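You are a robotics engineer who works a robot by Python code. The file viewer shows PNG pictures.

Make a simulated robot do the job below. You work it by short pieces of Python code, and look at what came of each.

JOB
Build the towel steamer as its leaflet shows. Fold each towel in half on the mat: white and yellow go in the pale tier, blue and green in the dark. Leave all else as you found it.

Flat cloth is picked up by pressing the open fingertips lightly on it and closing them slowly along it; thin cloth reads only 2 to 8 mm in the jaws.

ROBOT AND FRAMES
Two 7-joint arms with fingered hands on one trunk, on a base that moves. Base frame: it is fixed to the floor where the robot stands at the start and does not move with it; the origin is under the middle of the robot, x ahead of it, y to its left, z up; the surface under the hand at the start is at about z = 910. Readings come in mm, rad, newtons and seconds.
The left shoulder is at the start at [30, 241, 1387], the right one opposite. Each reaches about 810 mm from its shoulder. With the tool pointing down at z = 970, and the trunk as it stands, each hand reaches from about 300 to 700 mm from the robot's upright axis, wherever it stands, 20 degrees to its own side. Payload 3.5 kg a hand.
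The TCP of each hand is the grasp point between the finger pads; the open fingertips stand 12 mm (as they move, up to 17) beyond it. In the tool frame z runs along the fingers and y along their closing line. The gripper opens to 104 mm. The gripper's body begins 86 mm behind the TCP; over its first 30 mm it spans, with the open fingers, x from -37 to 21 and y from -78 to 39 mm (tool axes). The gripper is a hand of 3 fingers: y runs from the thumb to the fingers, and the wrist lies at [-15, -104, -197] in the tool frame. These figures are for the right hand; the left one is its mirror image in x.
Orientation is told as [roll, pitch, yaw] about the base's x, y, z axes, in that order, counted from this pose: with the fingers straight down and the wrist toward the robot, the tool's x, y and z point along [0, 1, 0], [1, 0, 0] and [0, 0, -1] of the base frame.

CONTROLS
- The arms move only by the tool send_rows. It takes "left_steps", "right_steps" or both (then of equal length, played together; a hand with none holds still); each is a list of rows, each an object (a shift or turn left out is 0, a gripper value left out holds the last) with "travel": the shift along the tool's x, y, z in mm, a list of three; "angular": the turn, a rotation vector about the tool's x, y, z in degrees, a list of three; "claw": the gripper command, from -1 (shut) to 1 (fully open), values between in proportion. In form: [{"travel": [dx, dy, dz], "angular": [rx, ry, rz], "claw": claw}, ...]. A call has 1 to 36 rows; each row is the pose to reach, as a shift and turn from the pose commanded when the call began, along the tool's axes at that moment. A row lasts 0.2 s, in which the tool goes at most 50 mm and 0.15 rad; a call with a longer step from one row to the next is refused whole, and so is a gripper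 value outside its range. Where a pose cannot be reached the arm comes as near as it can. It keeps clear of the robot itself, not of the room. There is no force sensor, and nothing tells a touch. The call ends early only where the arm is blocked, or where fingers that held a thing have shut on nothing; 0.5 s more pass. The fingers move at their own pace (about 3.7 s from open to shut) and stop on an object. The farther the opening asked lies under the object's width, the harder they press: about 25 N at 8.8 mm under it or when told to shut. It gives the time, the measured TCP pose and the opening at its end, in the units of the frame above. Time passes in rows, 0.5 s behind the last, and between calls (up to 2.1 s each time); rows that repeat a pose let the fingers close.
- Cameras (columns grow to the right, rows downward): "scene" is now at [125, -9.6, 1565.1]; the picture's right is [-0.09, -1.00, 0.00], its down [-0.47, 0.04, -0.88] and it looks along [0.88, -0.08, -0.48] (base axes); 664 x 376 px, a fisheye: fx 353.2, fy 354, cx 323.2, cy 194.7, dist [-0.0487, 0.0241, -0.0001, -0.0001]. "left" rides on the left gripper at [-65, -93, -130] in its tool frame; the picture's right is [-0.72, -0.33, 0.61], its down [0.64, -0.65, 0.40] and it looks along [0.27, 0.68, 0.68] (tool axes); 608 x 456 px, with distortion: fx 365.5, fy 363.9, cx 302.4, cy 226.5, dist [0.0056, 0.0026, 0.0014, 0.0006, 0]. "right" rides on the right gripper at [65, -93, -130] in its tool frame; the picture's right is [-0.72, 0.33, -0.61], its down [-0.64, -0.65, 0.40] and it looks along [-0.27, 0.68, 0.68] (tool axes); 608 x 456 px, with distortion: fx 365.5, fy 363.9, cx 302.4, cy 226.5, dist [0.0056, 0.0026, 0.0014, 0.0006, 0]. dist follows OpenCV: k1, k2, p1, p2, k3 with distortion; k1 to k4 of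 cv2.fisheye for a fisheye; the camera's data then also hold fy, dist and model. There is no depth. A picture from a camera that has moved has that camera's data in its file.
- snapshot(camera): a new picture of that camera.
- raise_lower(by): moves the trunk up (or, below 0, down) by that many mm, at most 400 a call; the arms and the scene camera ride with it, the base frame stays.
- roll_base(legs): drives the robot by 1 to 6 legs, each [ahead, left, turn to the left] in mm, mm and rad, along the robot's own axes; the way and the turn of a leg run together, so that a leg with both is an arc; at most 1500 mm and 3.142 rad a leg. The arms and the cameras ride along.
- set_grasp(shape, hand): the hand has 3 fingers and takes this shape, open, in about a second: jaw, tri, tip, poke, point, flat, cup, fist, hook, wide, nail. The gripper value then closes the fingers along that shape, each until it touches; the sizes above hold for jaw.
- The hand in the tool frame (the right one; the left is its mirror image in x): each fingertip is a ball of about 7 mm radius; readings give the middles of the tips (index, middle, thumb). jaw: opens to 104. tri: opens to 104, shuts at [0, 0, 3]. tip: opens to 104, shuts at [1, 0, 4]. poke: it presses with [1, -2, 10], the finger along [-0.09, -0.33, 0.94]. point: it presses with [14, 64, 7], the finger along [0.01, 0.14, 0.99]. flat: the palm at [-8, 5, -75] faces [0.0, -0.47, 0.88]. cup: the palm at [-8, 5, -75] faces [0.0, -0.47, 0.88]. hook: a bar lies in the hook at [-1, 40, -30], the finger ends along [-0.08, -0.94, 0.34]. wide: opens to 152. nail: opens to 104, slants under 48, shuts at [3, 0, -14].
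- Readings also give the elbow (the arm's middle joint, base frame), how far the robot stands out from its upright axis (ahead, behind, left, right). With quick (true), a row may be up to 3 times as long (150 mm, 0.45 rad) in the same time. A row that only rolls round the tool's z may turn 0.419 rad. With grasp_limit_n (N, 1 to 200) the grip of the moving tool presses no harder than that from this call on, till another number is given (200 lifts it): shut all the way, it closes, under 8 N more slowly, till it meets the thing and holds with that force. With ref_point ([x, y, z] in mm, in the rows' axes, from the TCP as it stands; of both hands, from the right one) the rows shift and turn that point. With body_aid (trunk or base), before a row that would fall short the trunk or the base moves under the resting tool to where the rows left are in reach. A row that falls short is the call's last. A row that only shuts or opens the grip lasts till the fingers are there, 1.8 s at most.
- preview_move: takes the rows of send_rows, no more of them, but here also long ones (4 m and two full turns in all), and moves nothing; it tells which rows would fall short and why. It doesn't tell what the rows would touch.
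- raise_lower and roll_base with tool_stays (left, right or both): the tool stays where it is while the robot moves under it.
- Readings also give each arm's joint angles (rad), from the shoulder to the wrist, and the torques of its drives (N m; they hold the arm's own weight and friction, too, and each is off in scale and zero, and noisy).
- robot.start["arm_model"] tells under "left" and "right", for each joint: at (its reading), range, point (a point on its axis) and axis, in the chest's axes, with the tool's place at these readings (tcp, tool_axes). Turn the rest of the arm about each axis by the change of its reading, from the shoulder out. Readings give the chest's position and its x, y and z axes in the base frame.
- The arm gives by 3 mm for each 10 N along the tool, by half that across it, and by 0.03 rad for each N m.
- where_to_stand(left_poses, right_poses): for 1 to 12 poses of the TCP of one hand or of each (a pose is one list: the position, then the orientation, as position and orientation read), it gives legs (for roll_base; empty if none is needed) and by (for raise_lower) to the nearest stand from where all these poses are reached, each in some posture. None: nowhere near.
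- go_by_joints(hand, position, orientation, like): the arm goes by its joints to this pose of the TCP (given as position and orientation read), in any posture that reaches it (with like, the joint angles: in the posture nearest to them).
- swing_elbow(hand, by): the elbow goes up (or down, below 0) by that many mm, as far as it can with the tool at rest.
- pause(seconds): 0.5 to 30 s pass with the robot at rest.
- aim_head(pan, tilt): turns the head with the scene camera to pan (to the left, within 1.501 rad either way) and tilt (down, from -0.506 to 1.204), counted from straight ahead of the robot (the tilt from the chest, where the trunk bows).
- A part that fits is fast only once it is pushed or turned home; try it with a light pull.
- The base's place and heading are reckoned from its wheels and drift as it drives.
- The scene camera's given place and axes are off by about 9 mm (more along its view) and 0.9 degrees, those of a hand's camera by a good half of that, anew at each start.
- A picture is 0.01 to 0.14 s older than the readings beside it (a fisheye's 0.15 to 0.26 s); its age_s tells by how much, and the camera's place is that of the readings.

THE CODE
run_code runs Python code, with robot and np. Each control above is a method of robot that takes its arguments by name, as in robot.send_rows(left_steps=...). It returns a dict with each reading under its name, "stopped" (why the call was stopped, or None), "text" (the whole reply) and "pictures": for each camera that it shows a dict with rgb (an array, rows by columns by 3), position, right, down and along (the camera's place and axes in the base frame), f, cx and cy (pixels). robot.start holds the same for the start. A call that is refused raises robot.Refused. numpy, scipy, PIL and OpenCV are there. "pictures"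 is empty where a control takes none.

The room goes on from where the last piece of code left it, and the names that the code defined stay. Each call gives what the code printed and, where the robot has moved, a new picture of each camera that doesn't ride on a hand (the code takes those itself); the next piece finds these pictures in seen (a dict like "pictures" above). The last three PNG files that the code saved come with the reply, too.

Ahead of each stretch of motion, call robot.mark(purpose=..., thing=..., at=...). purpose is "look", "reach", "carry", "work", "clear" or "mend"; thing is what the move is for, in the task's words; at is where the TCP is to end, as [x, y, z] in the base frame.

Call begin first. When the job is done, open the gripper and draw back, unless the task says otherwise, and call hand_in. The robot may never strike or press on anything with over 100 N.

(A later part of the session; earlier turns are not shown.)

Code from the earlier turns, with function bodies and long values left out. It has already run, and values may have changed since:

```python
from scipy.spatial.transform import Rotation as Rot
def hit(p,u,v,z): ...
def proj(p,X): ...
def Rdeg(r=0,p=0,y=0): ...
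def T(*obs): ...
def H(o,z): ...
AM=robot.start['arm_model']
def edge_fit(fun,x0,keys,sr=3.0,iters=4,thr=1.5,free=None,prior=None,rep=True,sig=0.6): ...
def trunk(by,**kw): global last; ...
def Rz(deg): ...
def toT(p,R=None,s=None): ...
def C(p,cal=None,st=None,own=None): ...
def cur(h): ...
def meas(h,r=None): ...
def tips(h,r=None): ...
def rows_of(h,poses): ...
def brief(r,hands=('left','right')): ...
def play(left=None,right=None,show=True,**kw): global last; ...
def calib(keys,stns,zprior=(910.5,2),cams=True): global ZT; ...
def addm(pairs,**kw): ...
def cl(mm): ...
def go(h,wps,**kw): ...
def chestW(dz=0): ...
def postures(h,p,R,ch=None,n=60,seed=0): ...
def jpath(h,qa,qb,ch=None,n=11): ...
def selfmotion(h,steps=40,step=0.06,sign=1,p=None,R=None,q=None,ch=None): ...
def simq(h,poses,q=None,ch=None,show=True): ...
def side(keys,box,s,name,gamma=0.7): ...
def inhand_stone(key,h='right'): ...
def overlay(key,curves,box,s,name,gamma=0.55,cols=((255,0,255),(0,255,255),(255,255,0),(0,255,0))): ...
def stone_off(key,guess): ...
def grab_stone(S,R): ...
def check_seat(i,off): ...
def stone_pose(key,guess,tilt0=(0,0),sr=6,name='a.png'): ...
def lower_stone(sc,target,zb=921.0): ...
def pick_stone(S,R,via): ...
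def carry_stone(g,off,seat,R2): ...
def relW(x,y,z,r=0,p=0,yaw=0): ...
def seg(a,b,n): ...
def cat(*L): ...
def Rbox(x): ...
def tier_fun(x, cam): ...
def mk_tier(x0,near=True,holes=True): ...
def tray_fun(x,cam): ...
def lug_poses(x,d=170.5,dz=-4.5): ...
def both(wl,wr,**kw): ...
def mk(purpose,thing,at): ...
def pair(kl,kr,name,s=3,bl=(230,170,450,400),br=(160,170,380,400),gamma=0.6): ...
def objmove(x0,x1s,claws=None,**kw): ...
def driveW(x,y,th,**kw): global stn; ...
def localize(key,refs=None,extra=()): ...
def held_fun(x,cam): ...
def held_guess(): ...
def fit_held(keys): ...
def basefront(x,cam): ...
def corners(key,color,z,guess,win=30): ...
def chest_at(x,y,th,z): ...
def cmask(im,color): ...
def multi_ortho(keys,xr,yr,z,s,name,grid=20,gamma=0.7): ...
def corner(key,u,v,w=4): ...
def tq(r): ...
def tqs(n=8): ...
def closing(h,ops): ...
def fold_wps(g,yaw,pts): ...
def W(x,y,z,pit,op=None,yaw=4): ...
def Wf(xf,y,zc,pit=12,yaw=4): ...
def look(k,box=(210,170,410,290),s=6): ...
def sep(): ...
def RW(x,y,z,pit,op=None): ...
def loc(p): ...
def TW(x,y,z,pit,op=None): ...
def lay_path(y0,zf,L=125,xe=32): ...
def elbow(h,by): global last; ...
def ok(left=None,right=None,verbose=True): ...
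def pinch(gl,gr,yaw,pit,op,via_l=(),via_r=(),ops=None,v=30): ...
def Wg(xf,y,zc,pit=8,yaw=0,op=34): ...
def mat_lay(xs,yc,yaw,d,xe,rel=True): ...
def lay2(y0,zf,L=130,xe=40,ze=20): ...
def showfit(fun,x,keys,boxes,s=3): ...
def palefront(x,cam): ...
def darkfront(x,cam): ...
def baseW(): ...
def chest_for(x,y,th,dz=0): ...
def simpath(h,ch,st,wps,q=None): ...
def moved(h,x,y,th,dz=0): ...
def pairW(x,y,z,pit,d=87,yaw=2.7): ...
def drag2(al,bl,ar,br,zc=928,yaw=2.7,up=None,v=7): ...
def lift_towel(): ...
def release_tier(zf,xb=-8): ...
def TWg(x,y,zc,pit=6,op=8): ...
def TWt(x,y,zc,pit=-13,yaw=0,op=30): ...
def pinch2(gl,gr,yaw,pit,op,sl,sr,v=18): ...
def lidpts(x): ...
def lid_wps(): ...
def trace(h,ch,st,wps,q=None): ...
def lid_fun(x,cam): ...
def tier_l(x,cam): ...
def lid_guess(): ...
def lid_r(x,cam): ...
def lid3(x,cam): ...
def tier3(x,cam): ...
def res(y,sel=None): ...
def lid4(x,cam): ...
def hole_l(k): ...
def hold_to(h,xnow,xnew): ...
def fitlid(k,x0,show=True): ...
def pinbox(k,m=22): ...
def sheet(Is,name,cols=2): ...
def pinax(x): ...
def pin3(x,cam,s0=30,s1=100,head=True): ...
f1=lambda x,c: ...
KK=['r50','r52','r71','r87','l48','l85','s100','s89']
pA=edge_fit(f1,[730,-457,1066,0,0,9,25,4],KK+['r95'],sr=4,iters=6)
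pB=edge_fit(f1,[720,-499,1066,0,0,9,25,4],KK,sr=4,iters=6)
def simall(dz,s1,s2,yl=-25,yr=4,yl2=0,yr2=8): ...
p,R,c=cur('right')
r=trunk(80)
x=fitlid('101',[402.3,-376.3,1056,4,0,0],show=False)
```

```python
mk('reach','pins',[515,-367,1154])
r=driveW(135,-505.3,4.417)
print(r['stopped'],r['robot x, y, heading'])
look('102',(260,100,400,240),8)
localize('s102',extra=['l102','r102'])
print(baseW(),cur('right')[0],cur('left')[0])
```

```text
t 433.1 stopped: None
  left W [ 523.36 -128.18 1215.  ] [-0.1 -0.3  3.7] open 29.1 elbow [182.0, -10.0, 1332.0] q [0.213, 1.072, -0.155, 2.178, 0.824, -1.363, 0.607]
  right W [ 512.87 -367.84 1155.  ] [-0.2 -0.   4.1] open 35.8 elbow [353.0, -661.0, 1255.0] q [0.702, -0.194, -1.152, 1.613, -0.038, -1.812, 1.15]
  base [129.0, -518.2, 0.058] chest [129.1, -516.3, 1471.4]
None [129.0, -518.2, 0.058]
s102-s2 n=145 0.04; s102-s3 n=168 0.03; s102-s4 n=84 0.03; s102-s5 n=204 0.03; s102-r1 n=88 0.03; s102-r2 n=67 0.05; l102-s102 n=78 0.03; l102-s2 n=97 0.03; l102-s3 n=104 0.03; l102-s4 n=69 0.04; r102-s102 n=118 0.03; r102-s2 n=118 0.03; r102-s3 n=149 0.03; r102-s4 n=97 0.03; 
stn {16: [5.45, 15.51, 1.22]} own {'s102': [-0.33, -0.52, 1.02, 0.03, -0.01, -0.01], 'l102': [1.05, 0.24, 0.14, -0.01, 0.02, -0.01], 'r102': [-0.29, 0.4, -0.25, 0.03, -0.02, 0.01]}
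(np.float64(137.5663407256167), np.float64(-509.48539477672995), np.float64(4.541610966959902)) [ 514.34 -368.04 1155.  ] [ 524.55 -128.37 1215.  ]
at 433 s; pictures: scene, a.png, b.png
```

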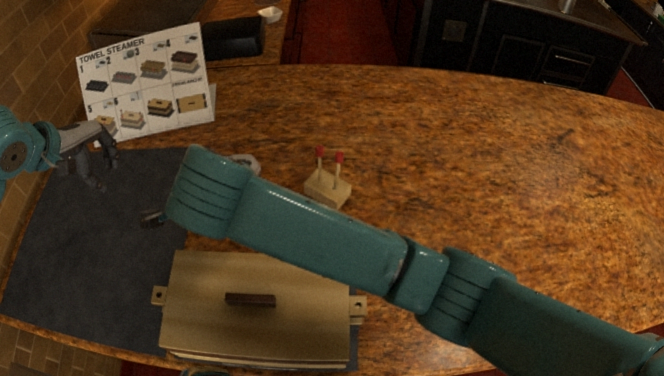

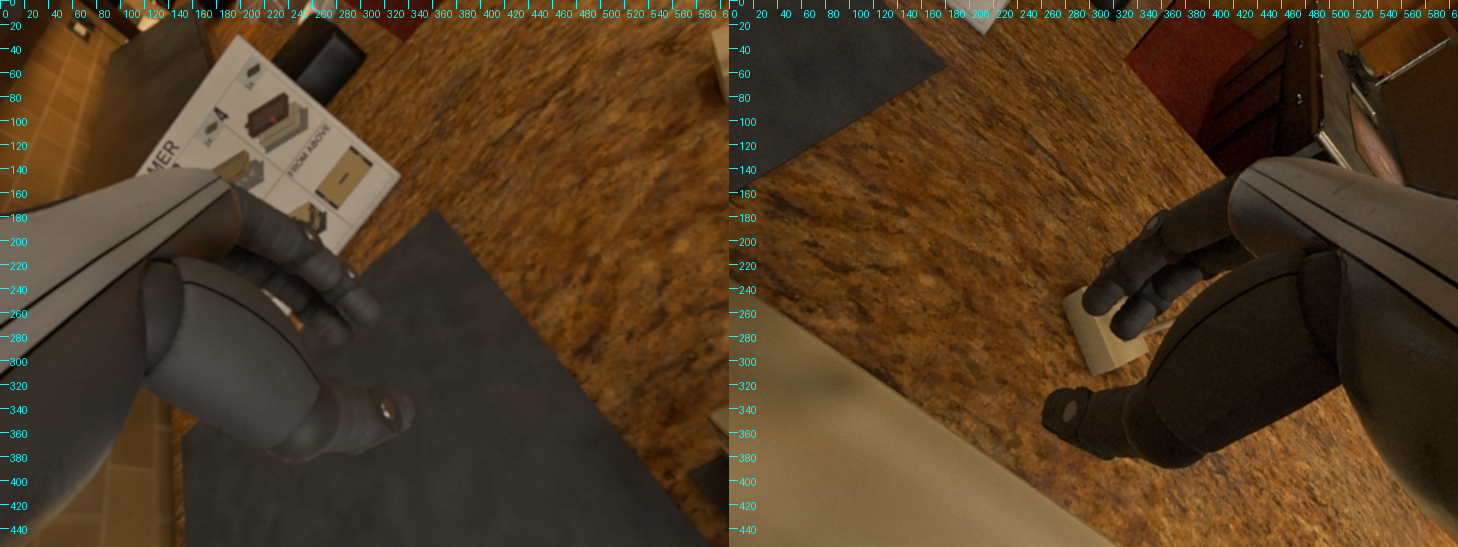

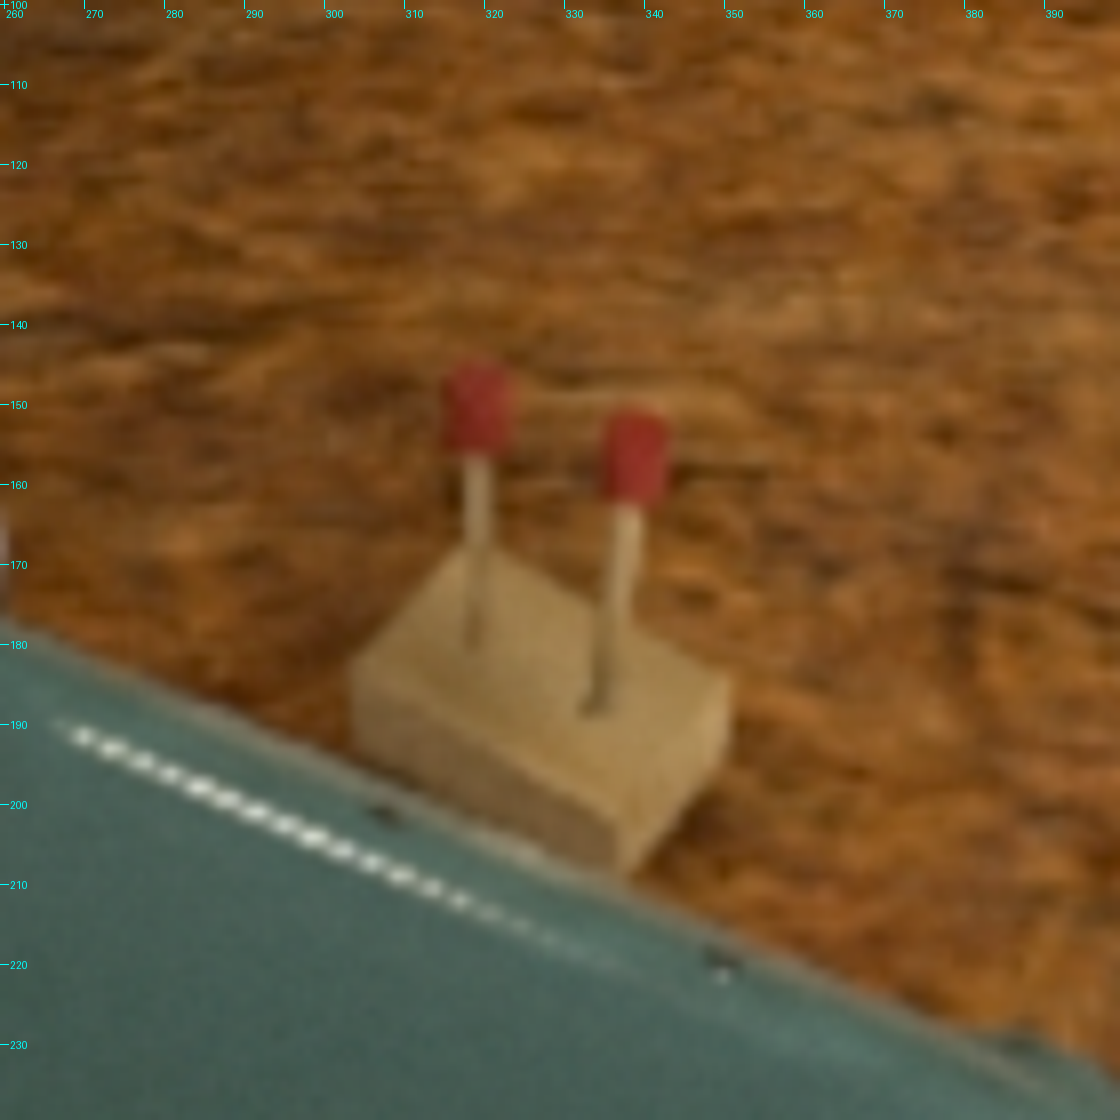

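```python
print(C('l102').keys())
HC={}
for h,k in (('left','l102'),('right','r102')):
    c=C(k); p,R=meas(h); HC[h]=(c,R.T@(c['position']-p),{a:R.T@c[a] for a in ('right','down','along')})
def camat(h,p,R):
    c,pp,ax=HC[h]; d=dict(c); d['position']=np.array(p,float)+R@pp
    for a in ax: d[a]=R@ax[a]
    return d
pts=np.array([[719,-498,1065],[719,-498,960],[719,-498,1120],[731,-458,1065],[731,-458,960.]])
for w in [W(660,-300,1130,0,40,-25),W(660,-330,1130,0,40,-30),W(640,-330,1120,0,40,-35),W(680,-340,1120,0,40,-35),W(680,-350,1150,0,40,-30)]:
    c=camat('left',w[0],w[1]); print(w[0],c['position'].round(),proj(c,pts).round().tolist())
for z in (1100,1090,1060):
    w=W(719,-498,z,0,40,4); c=camat('right',w[0],w[1]); print(w[0],c['position'].round(),proj(c,pts).round().tolist())
pA=edge_fit(f1,pA,KK+['r95','s101','s102'],sr=3,iters=6)
pB=edge_fit(f1,pB,KK+['s101','s102'],sr=3,iters=6)
```

```text
dict_keys(['position', 'right', 'down', 'along', 'f', 'cx', 'cy', 'fy', 'dist', 'model', 'age_s', 'rgb', 'cam', 'stn', 'tool', 'base', 'own'])
[660, -300, 1130] [ 543. -321. 1261.] [[446.0, 48.0], [486.0, 130.0], [416.0, -15.0], [406.0, 93.0], [453.0, 164.0]]
[660, -330, 1130] [ 541. -340. 1261.] [[406.0, 88.0], [453.0, 160.0], [370.0, 34.0], [371.0, 132.0], [424.0, 194.0]]
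[640, -330, 1120] [ 521. -330. 1251.] [[361.0, 89.0], [414.0, 157.0], [321.0, 39.0], [331.0, 132.0], [389.0, 191.0]]
[680, -340, 1120] [ 561. -340. 1251.] [[399.0, 95.0], [449.0, 168.0], [361.0, 39.0], [366.0, 143.0], [422.0, 205.0]]
[680, -350, 1150] [ 561. -360. 1281.] [[428.0, 127.0], [471.0, 191.0], [396.0, 78.0], [392.0, 171.0], [442.0, 225.0]]
[719, -498, 1100] [ 617. -437. 1226.] [[265.0, 307.0], [185.0, 342.0], [335.0, 277.0], [222.0, 242.0], [153.0, 294.0]]
[719, -498, 1090] [ 617. -437. 1216.] [[275.0, 303.0], [190.0, 339.0], [352.0, 270.0], [231.0, 235.0], [158.0, 290.0]]
[719, -498, 1060] [ 617. -437. 1186.] [[313.0, 286.0], [209.0, 331.0], [413.0, 244.0], [263.0, 210.0], [174.0, 278.0]]
fit [731.13, -457.3, 1065.96, 4.54, -0.53, 8.69, 21.04, 3.34] n 510 med 0.34
fit [717.88, -498.11, 1065.0, 4.15, 0.26, 8.62, 19.91, 3.12] n 436 med 0.29
at 433 s; pictures: none, as the robot has not moved
```

```python
mk('reach','pins',[718,-498,1098])
rr=go('right',[W(700,-490,1118,0,40,4),W(718,-498,1098,0,40,4)],blend=0.6)
ll=[cur('left')]*1+go('left',[W(660,-328,1130,0,40,-30)])
ok(ll,rr)
r=play(ll,rr)
last=robot.pause(seconds=0.5)
look('103',(260,100,400,240),8)
```

```text
left elbow wall gap 357 min z 1274
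right elbow min z 1255 end [ 415. -717. 1289.]
t 435.6 stopped: None
  left W [ 661.13 -328.01 1129.7 ] [ -0.1   0.3 -30.1] open 37.1 elbow [333.0, -152.0, 1275.0] q [0.731, 0.443, -0.702, 1.515, 0.761, -1.194, 0.017]
  right W [ 719.36 -498.21 1097.7 ] [-0.2  0.   4.1] open 39.7 elbow [416.0, -743.0, 1305.0] q [0.955, 0.087, -1.08, 1.1, 0.326, -1.19, 0.93]
at 436 s; pictures: scene, a.png, b.png
```

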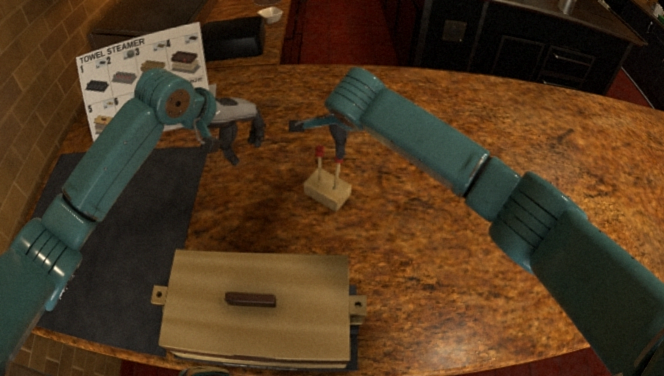

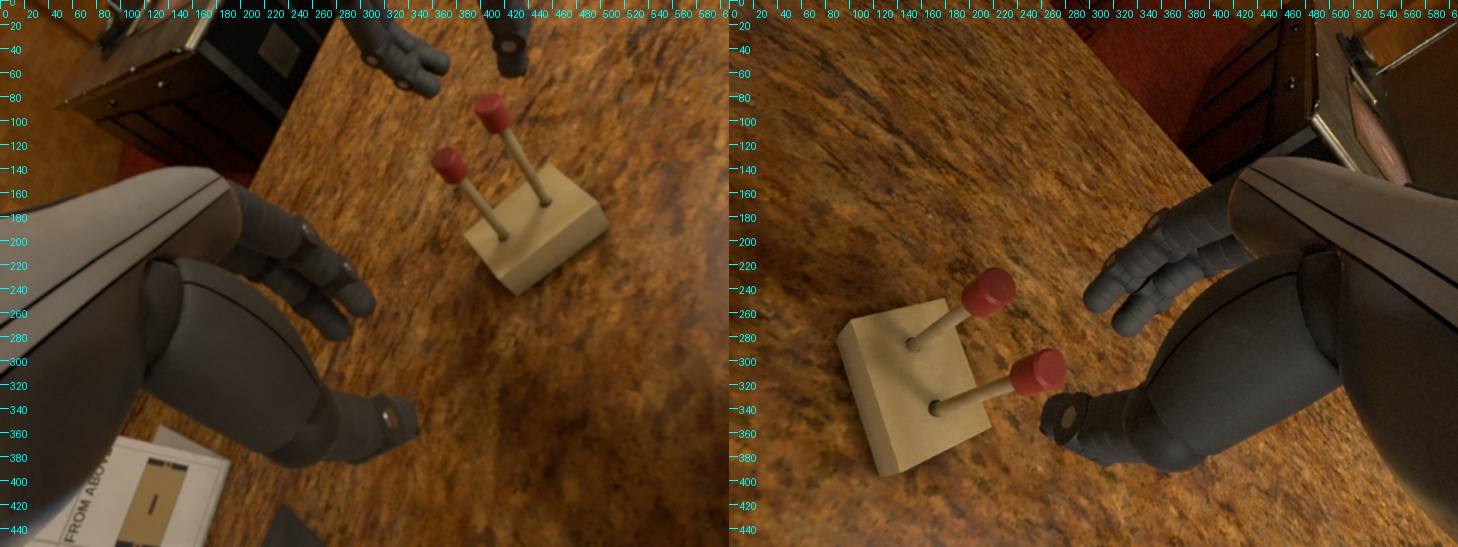

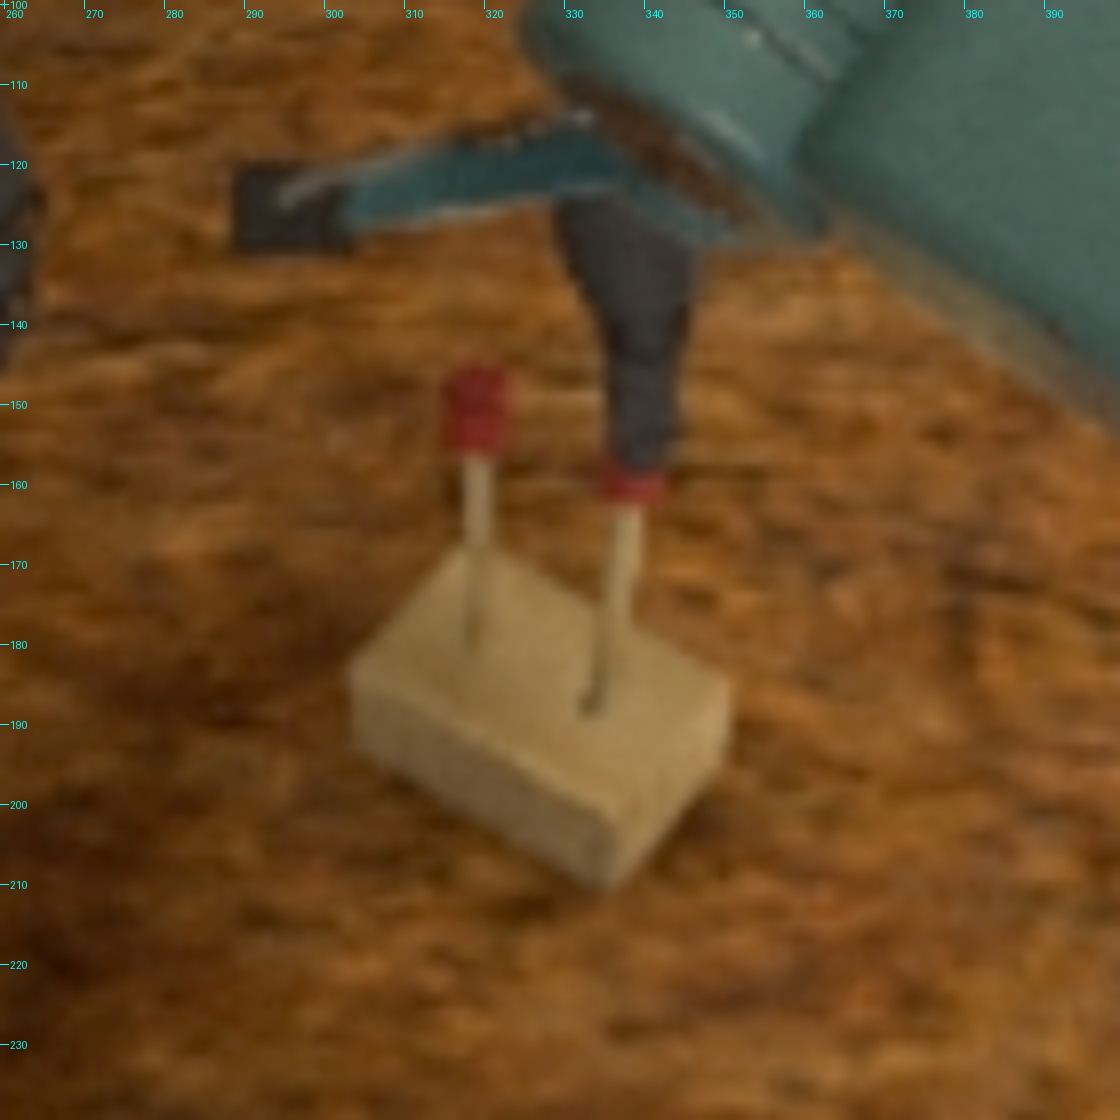

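```python
localize('s103',extra=['l103','r103'])
K3=['l103','r103','s102']
pA=edge_fit(f1,pA,K3+['r50','l48'],sr=5,iters=7)
pB=edge_fit(f1,pB,K3+['r50','l48'],sr=5,iters=7)
pA1=edge_fit(f1,pA,K3,sr=3,iters=7)
pB1=edge_fit(f1,pB,K3,sr=3,iters=7)
overlay('r103',[f1(pA1,C('r103'))[0],f1(pB1,C('r103'))[0]],(80,210,310,400),7,'a.png',0.7)
overlay('l103',[f1(pA1,C('l103'))[0],f1(pB1,C('l103'))[0]],(330,60,520,260),7,'b.png',0.7)
```

```text
s103-s2 n=93 0.03; s103-s3 n=78 0.03; s103-s4 n=77 0.03; s103-s5 n=77 0.03; s103-r1 n=70 0.04; s103-r2 n=53 0.04; l103-s103 n=30 0.05; l103-s2 n=36 0.06; l103-s3 n=30 0.07; l103-s4 n=41 0.05; r103-s103 n=41 0.04; r103-s2 n=57 0.05; r103-s3 n=64 0.04; r103-s4 n=35 0.05; 
stn {16: [4.72, 15.9, 1.19]} own {'s103': [-0.27, -0.17, 0.11, -0.01, -0.01, 0.01], 'l103': [1.46, 0.17, 0.66, -0.01, 0.04, 0.01], 'r103': [-0.04, 0.0, 0.02, -0.0, -0.02, 0.0]}
fit [731.67, -457.31, 1065.57, 2.85, 0.37, 8.61, 19.81, 3.97] n 230 med 0.33
fit [719.31, -498.63, 1064.06, 0.43, 1.77, 8.72, 19.41, 3.71] n 231 med 0.34
fit [732.44, -457.52, 1064.26, 2.0, 0.65, 8.69, 19.01, 4.02] n 133 med 0.24
fit [719.89, -499.07, 1063.43, -0.82, 2.45, 8.8, 19.22, 4.02] n 137 med 0.22
at 436 s; pictures: a.png, b.png
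```

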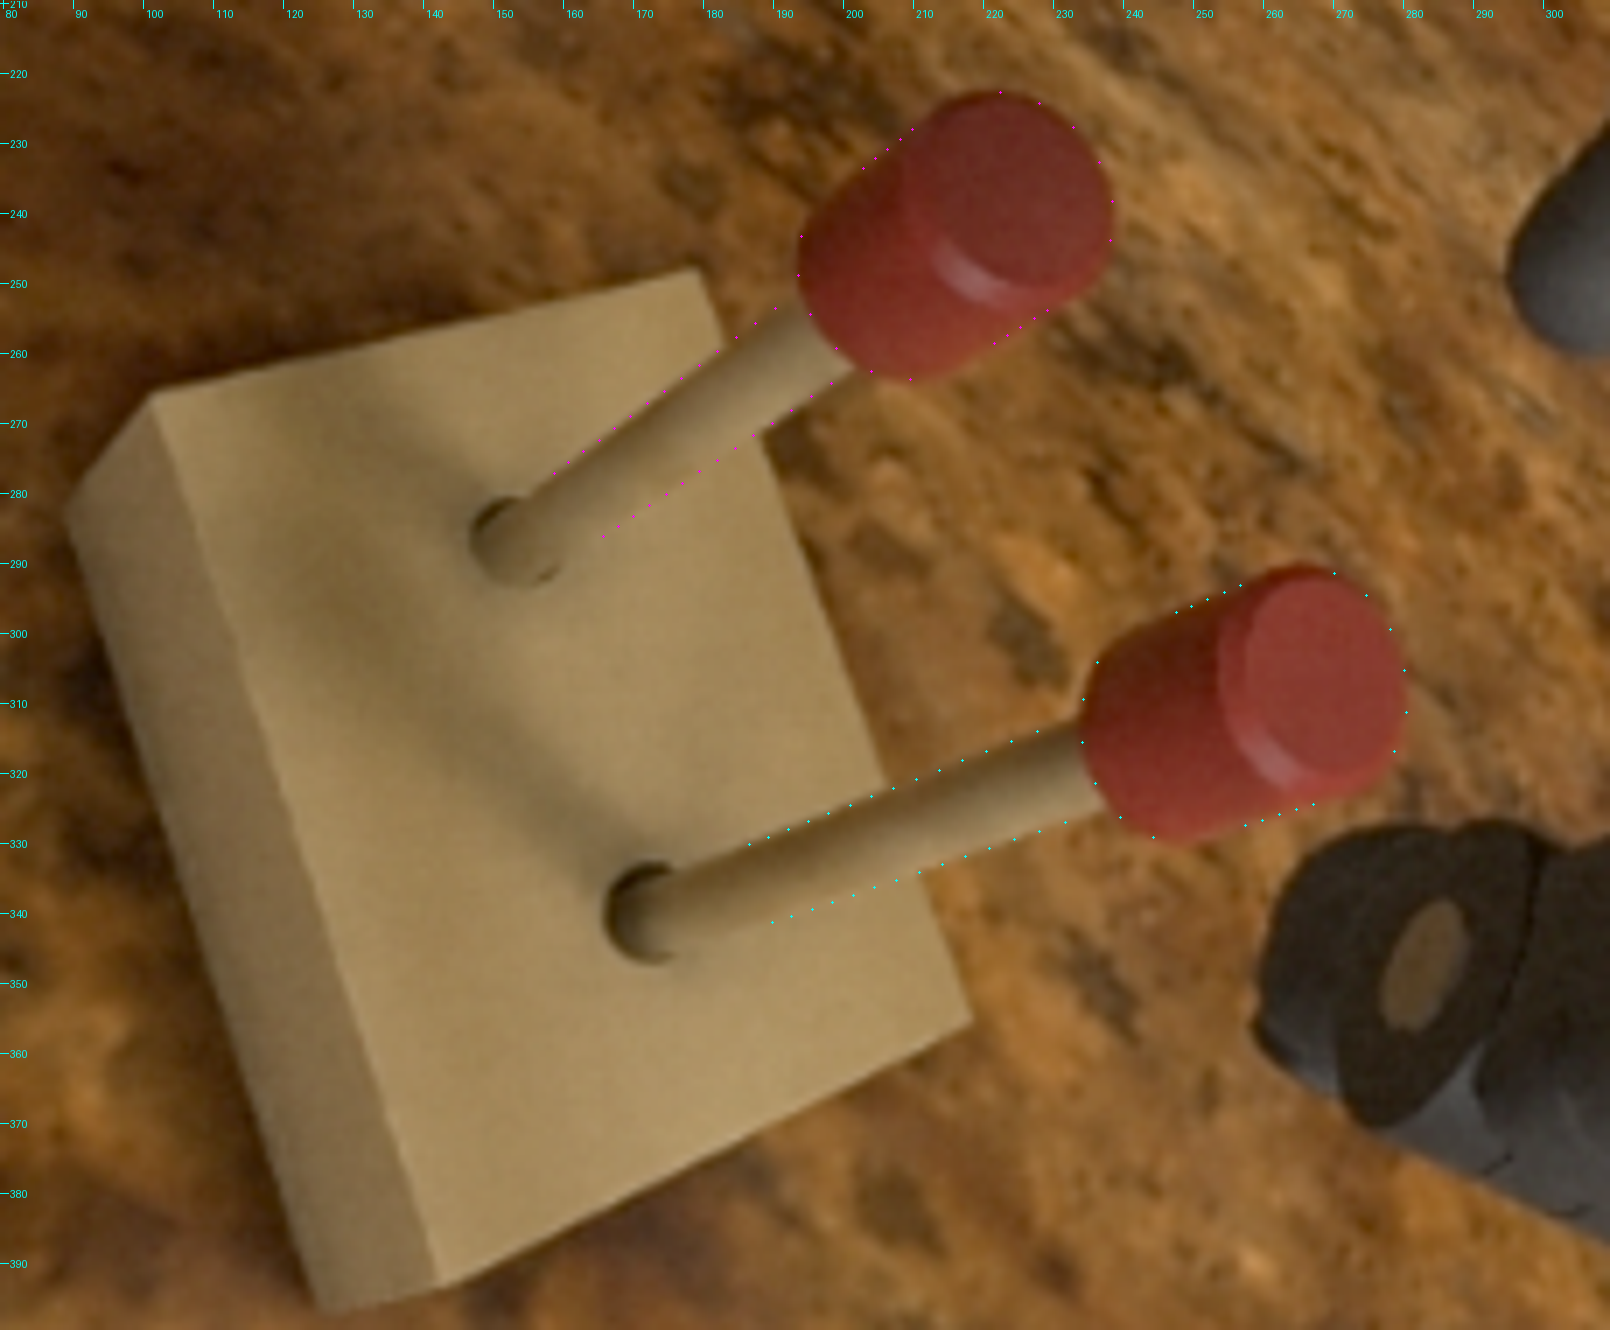

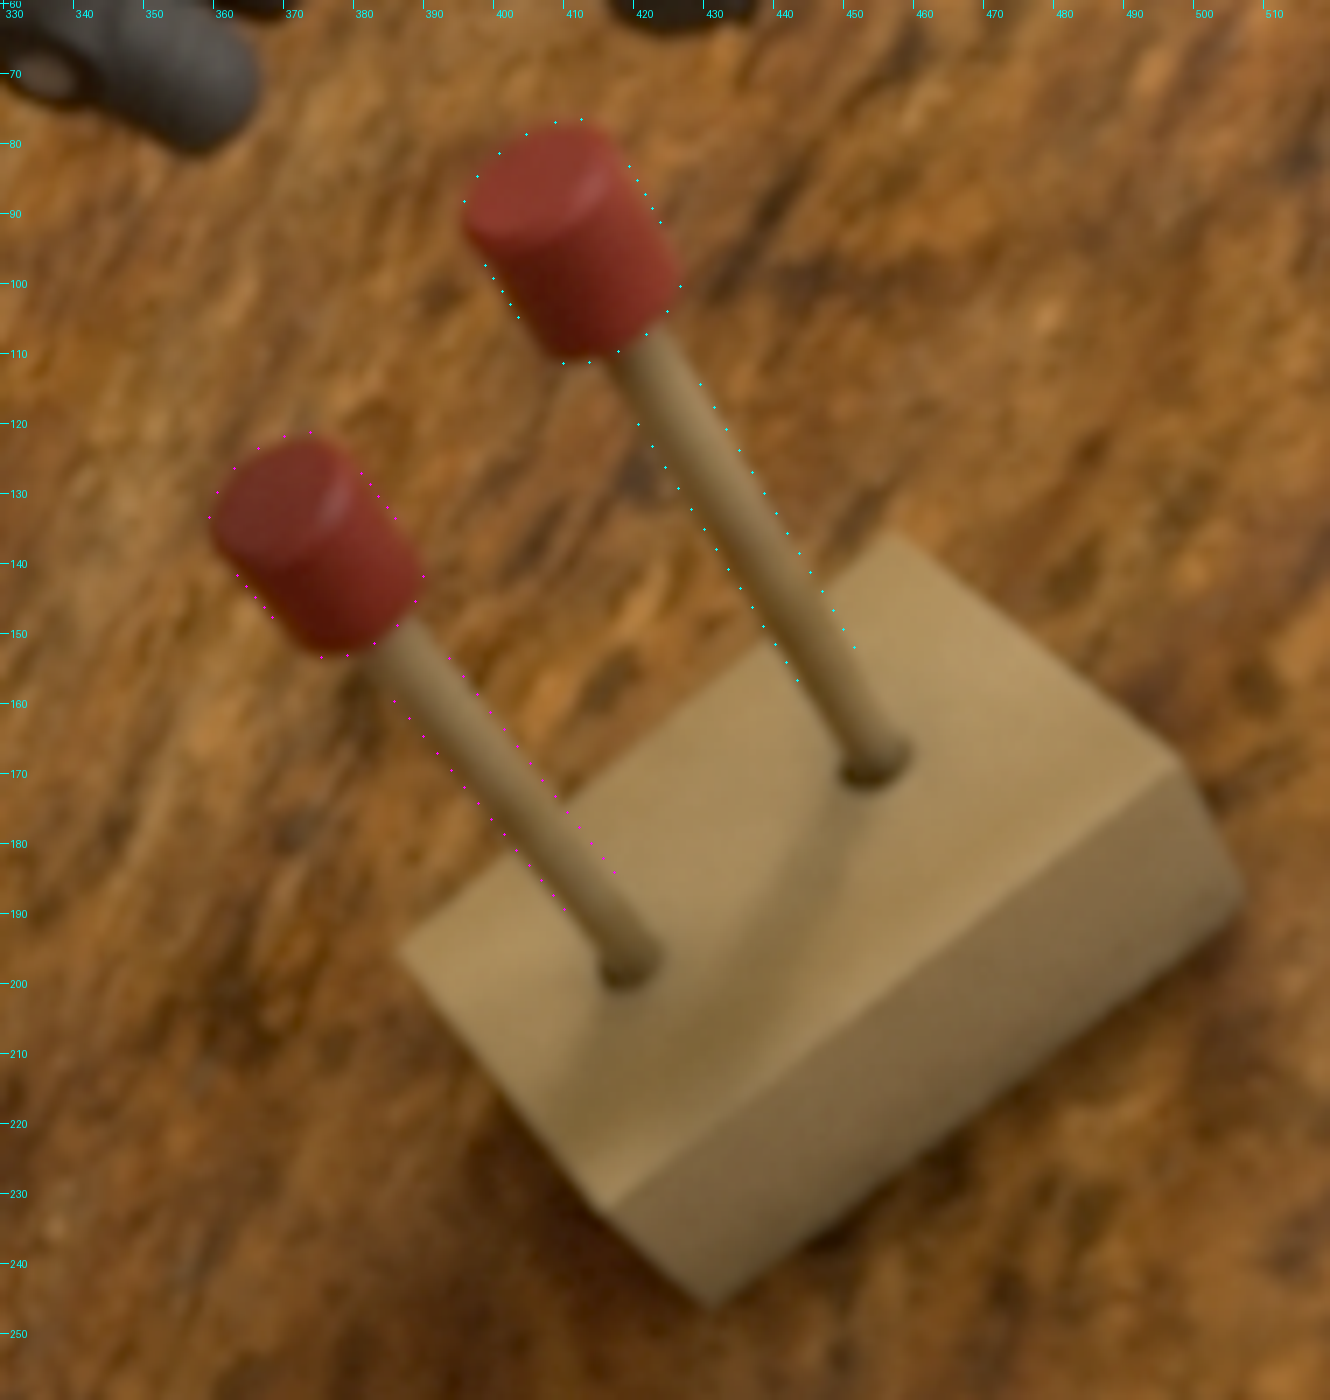

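```python
co=[T(('r103',101,266),('l103',416,233)),T(('r103',179,248),('l103',386,195)),T(('r103',218.5,355.5),('l103',457,135.5)),T(('r103',142.5,393.5),('l103',498,168.5))]
for c in co: print(c)
cs=np.array([c[0] for c in co]); cen=cs.mean(0); d=cs[1]-cs[0]; ang=np.degrees(np.arctan2(d[1],d[0])); print(cen,ang,np.linalg.norm(d),np.linalg.norm(cs[2]-cs[1]))
def blk3(x,cam):
    Q=Rz(x[3]); a,b=x[4],x[5]
    L=[seg([-a,b-3,0],[-a,-b+3,0],20),seg([a,b-2,0],[a,b-10,0],4),seg([a,-b+2,0],[a,-b+8,0],4),seg([-a+3,b,0],[a-3,b,0],14),seg([-a+3,-b,0],[a-3,-b,0],14)]
    X,Tg=cat(*L); return X@Q.T+x[:3],Tg@Q.T
xb=edge_fit(blk3,[*cen,ang,25,45],['l103','r103','s103'],sr=4,iters=6)
for k,uv in (('r103',[(153.2,287),(172.6,340)]),('l103',[(419.5,196.3),(454.6,167.7)])):
    print([hit(C(k),u,v,xb[2]).round(1) for u,v in uv])
Q=Rz(xb[3]); print(xb[:3]+Q@[0,20,0],xb[:3]+Q@[0,-20,0])
for p in (pA1,pB1): print(np.array(p[:3])+pinax(p)*(p[2]-xb[2]))
```

```text
(array([ 726.2 , -419.34,  947.92]), [0.1, 0.1])
(array([ 776.66, -449.67,  950.43]), [0.0, 0.0])
(array([ 730.57, -528.67,  949.65]), [0.4, 0.4])
(array([ 678.99, -498.14,  949.59]), [0.3, 0.3])
[ 728.1  -473.96  949.4 ] -31.000676172000283 58.93396015409653 91.46866381179007
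fit [730.39, -475.45, 948.88, -30.77, 27.77, 46.26] n 126 med 0.18
[array([ 738.6, -456. ,  948.9]), array([ 717.7, -492.6,  948.9])]
[array([ 739.8, -456.8,  948.9]), array([ 718.4, -493.3,  948.9])]
[ 740.62 -458.27  948.88] [ 720.15 -492.64  948.88]
[ 736.47 -456.22  948.96]
[ 718.25 -494.16  949.  ]
at 436 s; pictures: none, as the robot has not moved
```

```python
def Ralong(a,yaw):
    a=np.array(a,float); a/=np.linalg.norm(a); v=np.cross([0,0,-1.],a); s=np.linalg.norm(v)
    return (Rot.from_rotvec(v/s*np.arcsin(s)).as_matrix() if s>1e-9 else np.eye(3))@Rdeg(0,0,yaw)
aB=np.array([-0.012,0.044,-1]); aB/=np.linalg.norm(aB)
RB=Ralong(aB,4); gB=np.array([719.8,-499.0,1063.6])+aB*5-RB@np.array([-1.7,0.8,0])-np.array([0.8,0,-0.2])
print(gB)
mk('reach','right pin',gB)
rr=go('right',[(gB-aB*18,RB,cl(38)),(gB,RB,cl(34))],v=18)
ok(None,rr)
r=play(right=rr)
look('104',(260,100,400,240),8)
pair('l104','r104','a.png',4,(320,40,500,240),(200,200,400,380),0.6)
p,R=meas('right')
xB=edge_fit(f1,pB1,['l104','r104','s104'],sr=2,iters=4,free=[0,1,2,3,4],prior=[1,1,1,1,1,1,1,1]); print(R.T@(np.array(xB[:3])-p),R.T@pinax(xB),last['right_fingertips'])
```

```text
[ 718.02 -497.14 1058.89]
right elbow min z 1293 end [ 420. -723. 1293.]
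t 437.4 stopped: None
  right W [ 719.15 -497.74 1057.9 ] [2.8 0.7 4.1] open 33.0 elbow [407.0, -737.0, 1293.0] q [0.906, 0.065, -1.068, 0.986, 0.323, -1.047, 0.925]
fit [721.47, -499.68, 1062.05, -0.59, 2.22, 8.8, 19.22, 4.02] n 144 med 0.44
[-1.89  2.12 -4.28] [-0.01  0.    1.  ] [[5.8, 20.6, 3.1], [-11.5, 23.0, 3.4], [-0.3, -21.7, 2.2]]
at 437 s; pictures: scene, b.png, a.png
```

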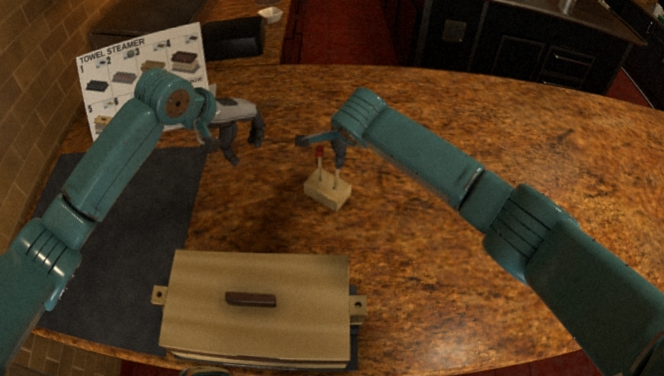

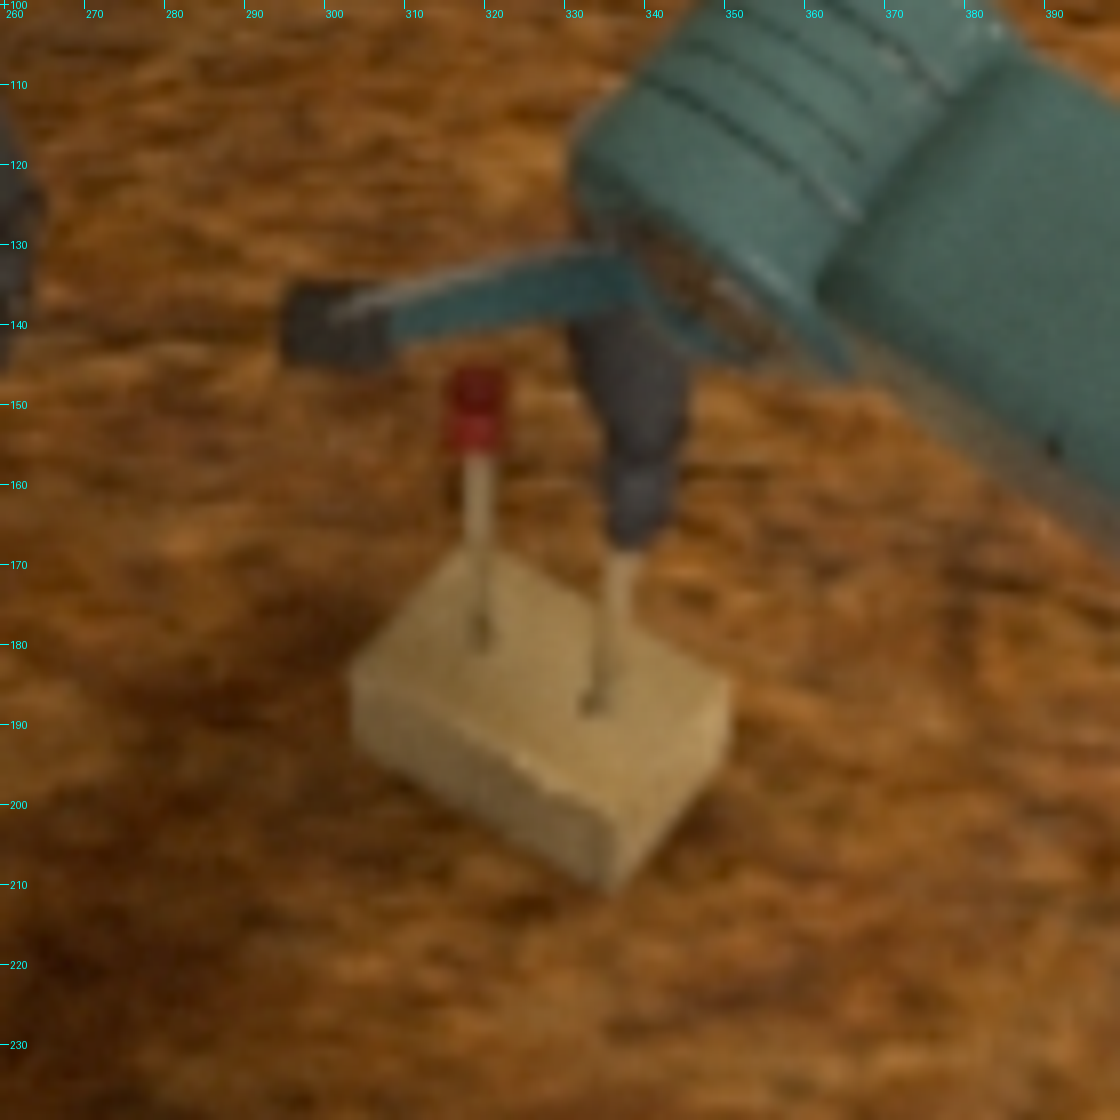

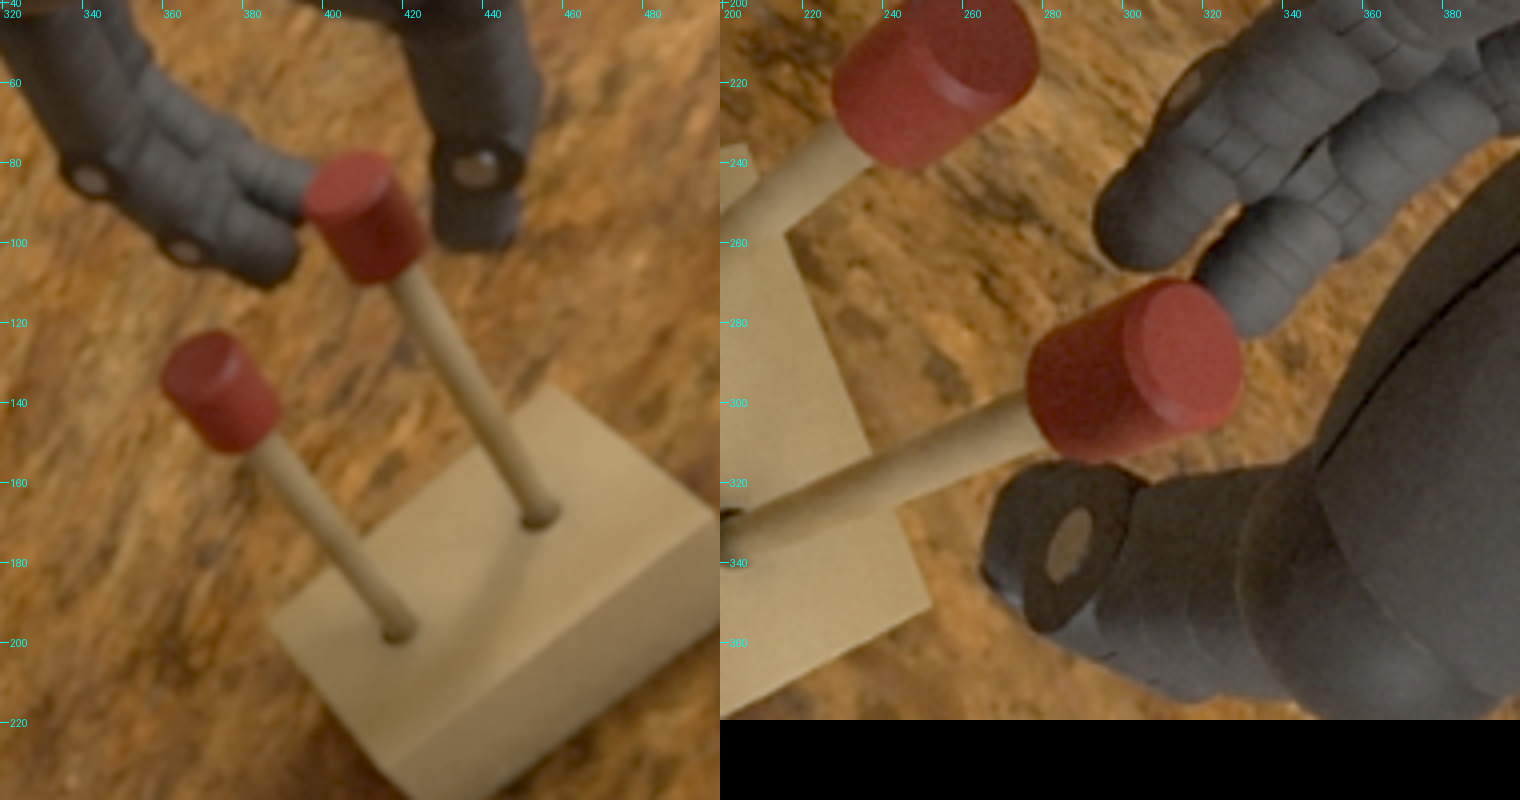

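```python
p,R,c=cur('right')
r=play(right=[(p,R,-1)],grasp_limit_n=10)
print(r['right_fingertips'])
look('105',(260,100,400,240),8)
pair('l105','r105','b.png',4,(320,40,500,240),(180,200,400,380),0.6)
p,R=meas('right')
f2=lambda x,c: pin3(x,c,36,95)
xB=edge_fit(f2,xB,['l105','r105','s105'],sr=3,iters=5,free=[0,1,2,3,4],prior=[2,2,1,2,2,1,1,1]); print(R.T@(np.array(xB[:3])-p),R.T@pinax(xB))
```

```text
t 439.2 stopped: None
  right W [ 719.15 -497.44 1058.3 ] [2.8 0.7 4.1] open 12.8 elbow [407.0, -737.0, 1293.0] q [0.906, 0.065, -1.07, 0.986, 0.323, -1.047, 0.925]
[[5.9, 12.0, 2.2], [-11.0, 10.4, 3.5], [0.2, -14.4, 2.3]]
fit [717.07, -497.81, 1065.72, 2.8, 0.8, 8.8, 19.22, 4.02] n 129 med 0.36
[ 0.14 -2.18 -7.39] [-0.04  0.06  1.  ]
at 439 s; pictures: scene, a.png, b.png
```

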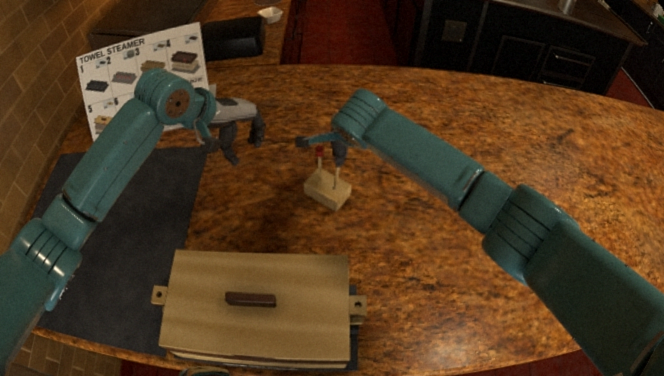

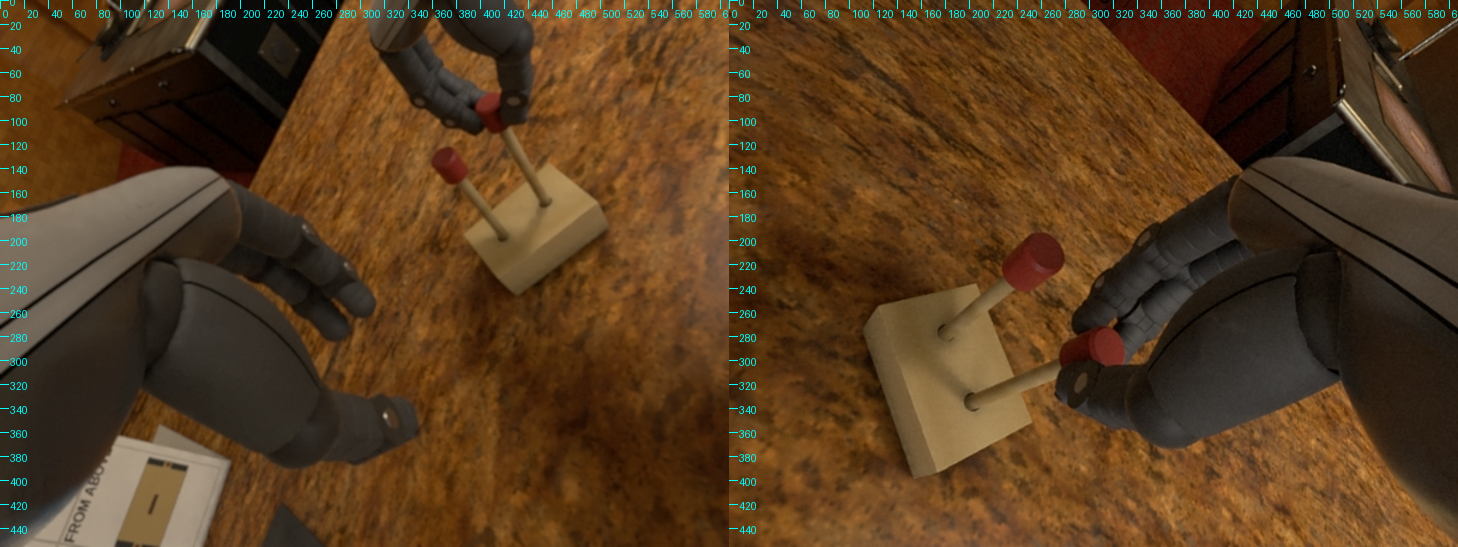

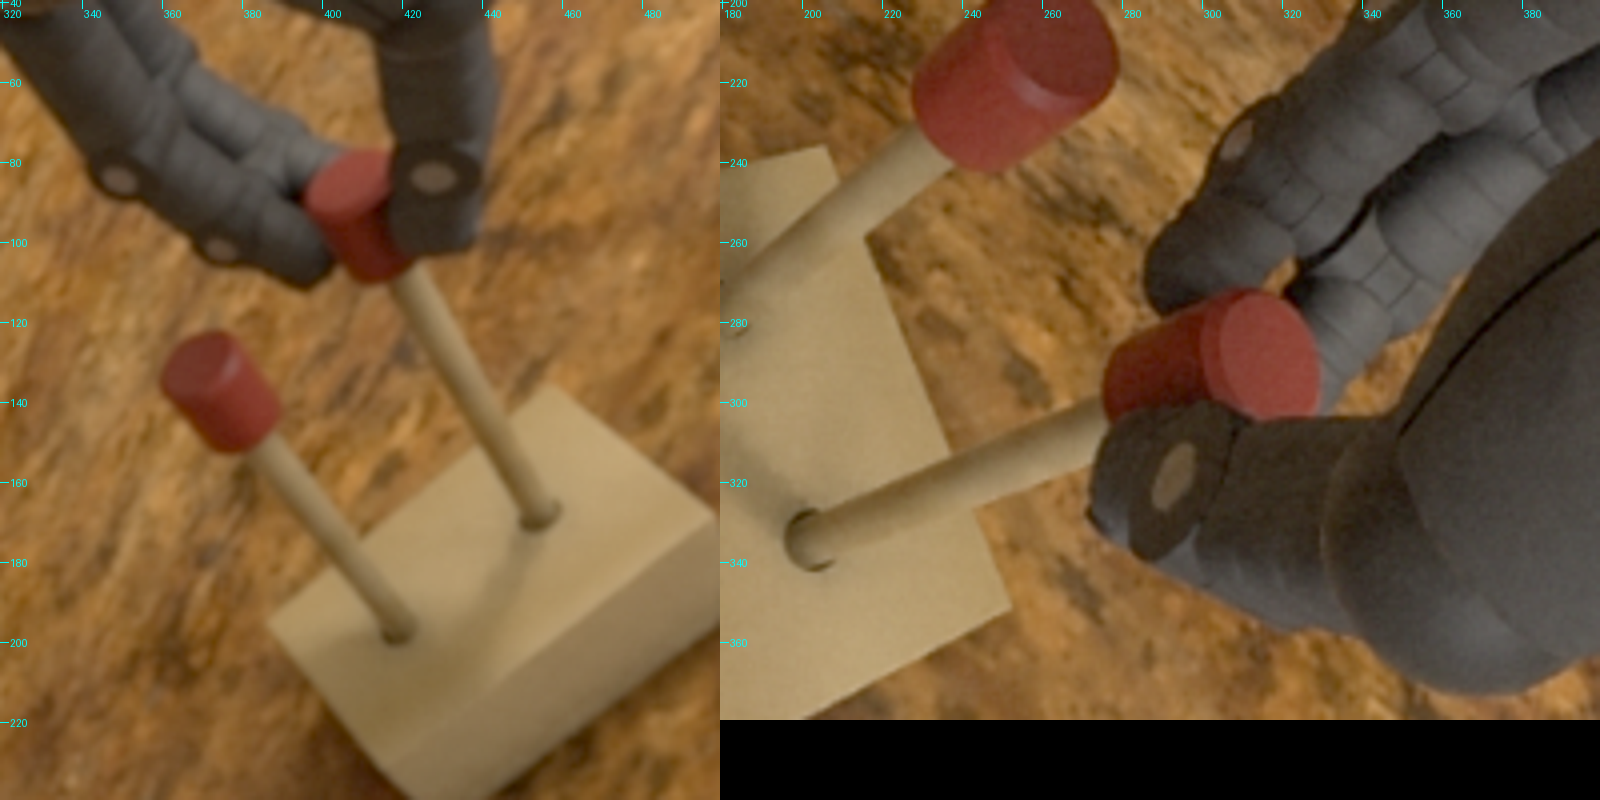

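```python
p,R,c=cur('right')
mk('carry','right pin',p-aB*60)
rr=go('right',[(p-aB*60,R,c)],v=14)
r=play(right=rr)
print(r['right_fingertips'])
look('106',(260,100,400,240),8)
pair('l106','r106','b.png',4,(320,0,500,220),(150,200,380,400),0.6)
```

```text
t 441.1 stopped: None
  right W [ 720.   -499.93 1117.9 ] [2.8 0.6 4.1] open 12.2 elbow [419.0, -755.0, 1309.0] q [0.97, 0.124, -1.052, 1.161, 0.389, -1.213, 0.922]
[[6.2, 10.4, 3.6], [-10.3, 9.0, 4.2], [0.5, -14.8, 2.3]]
at 441 s; pictures: scene, a.png, b.png
```

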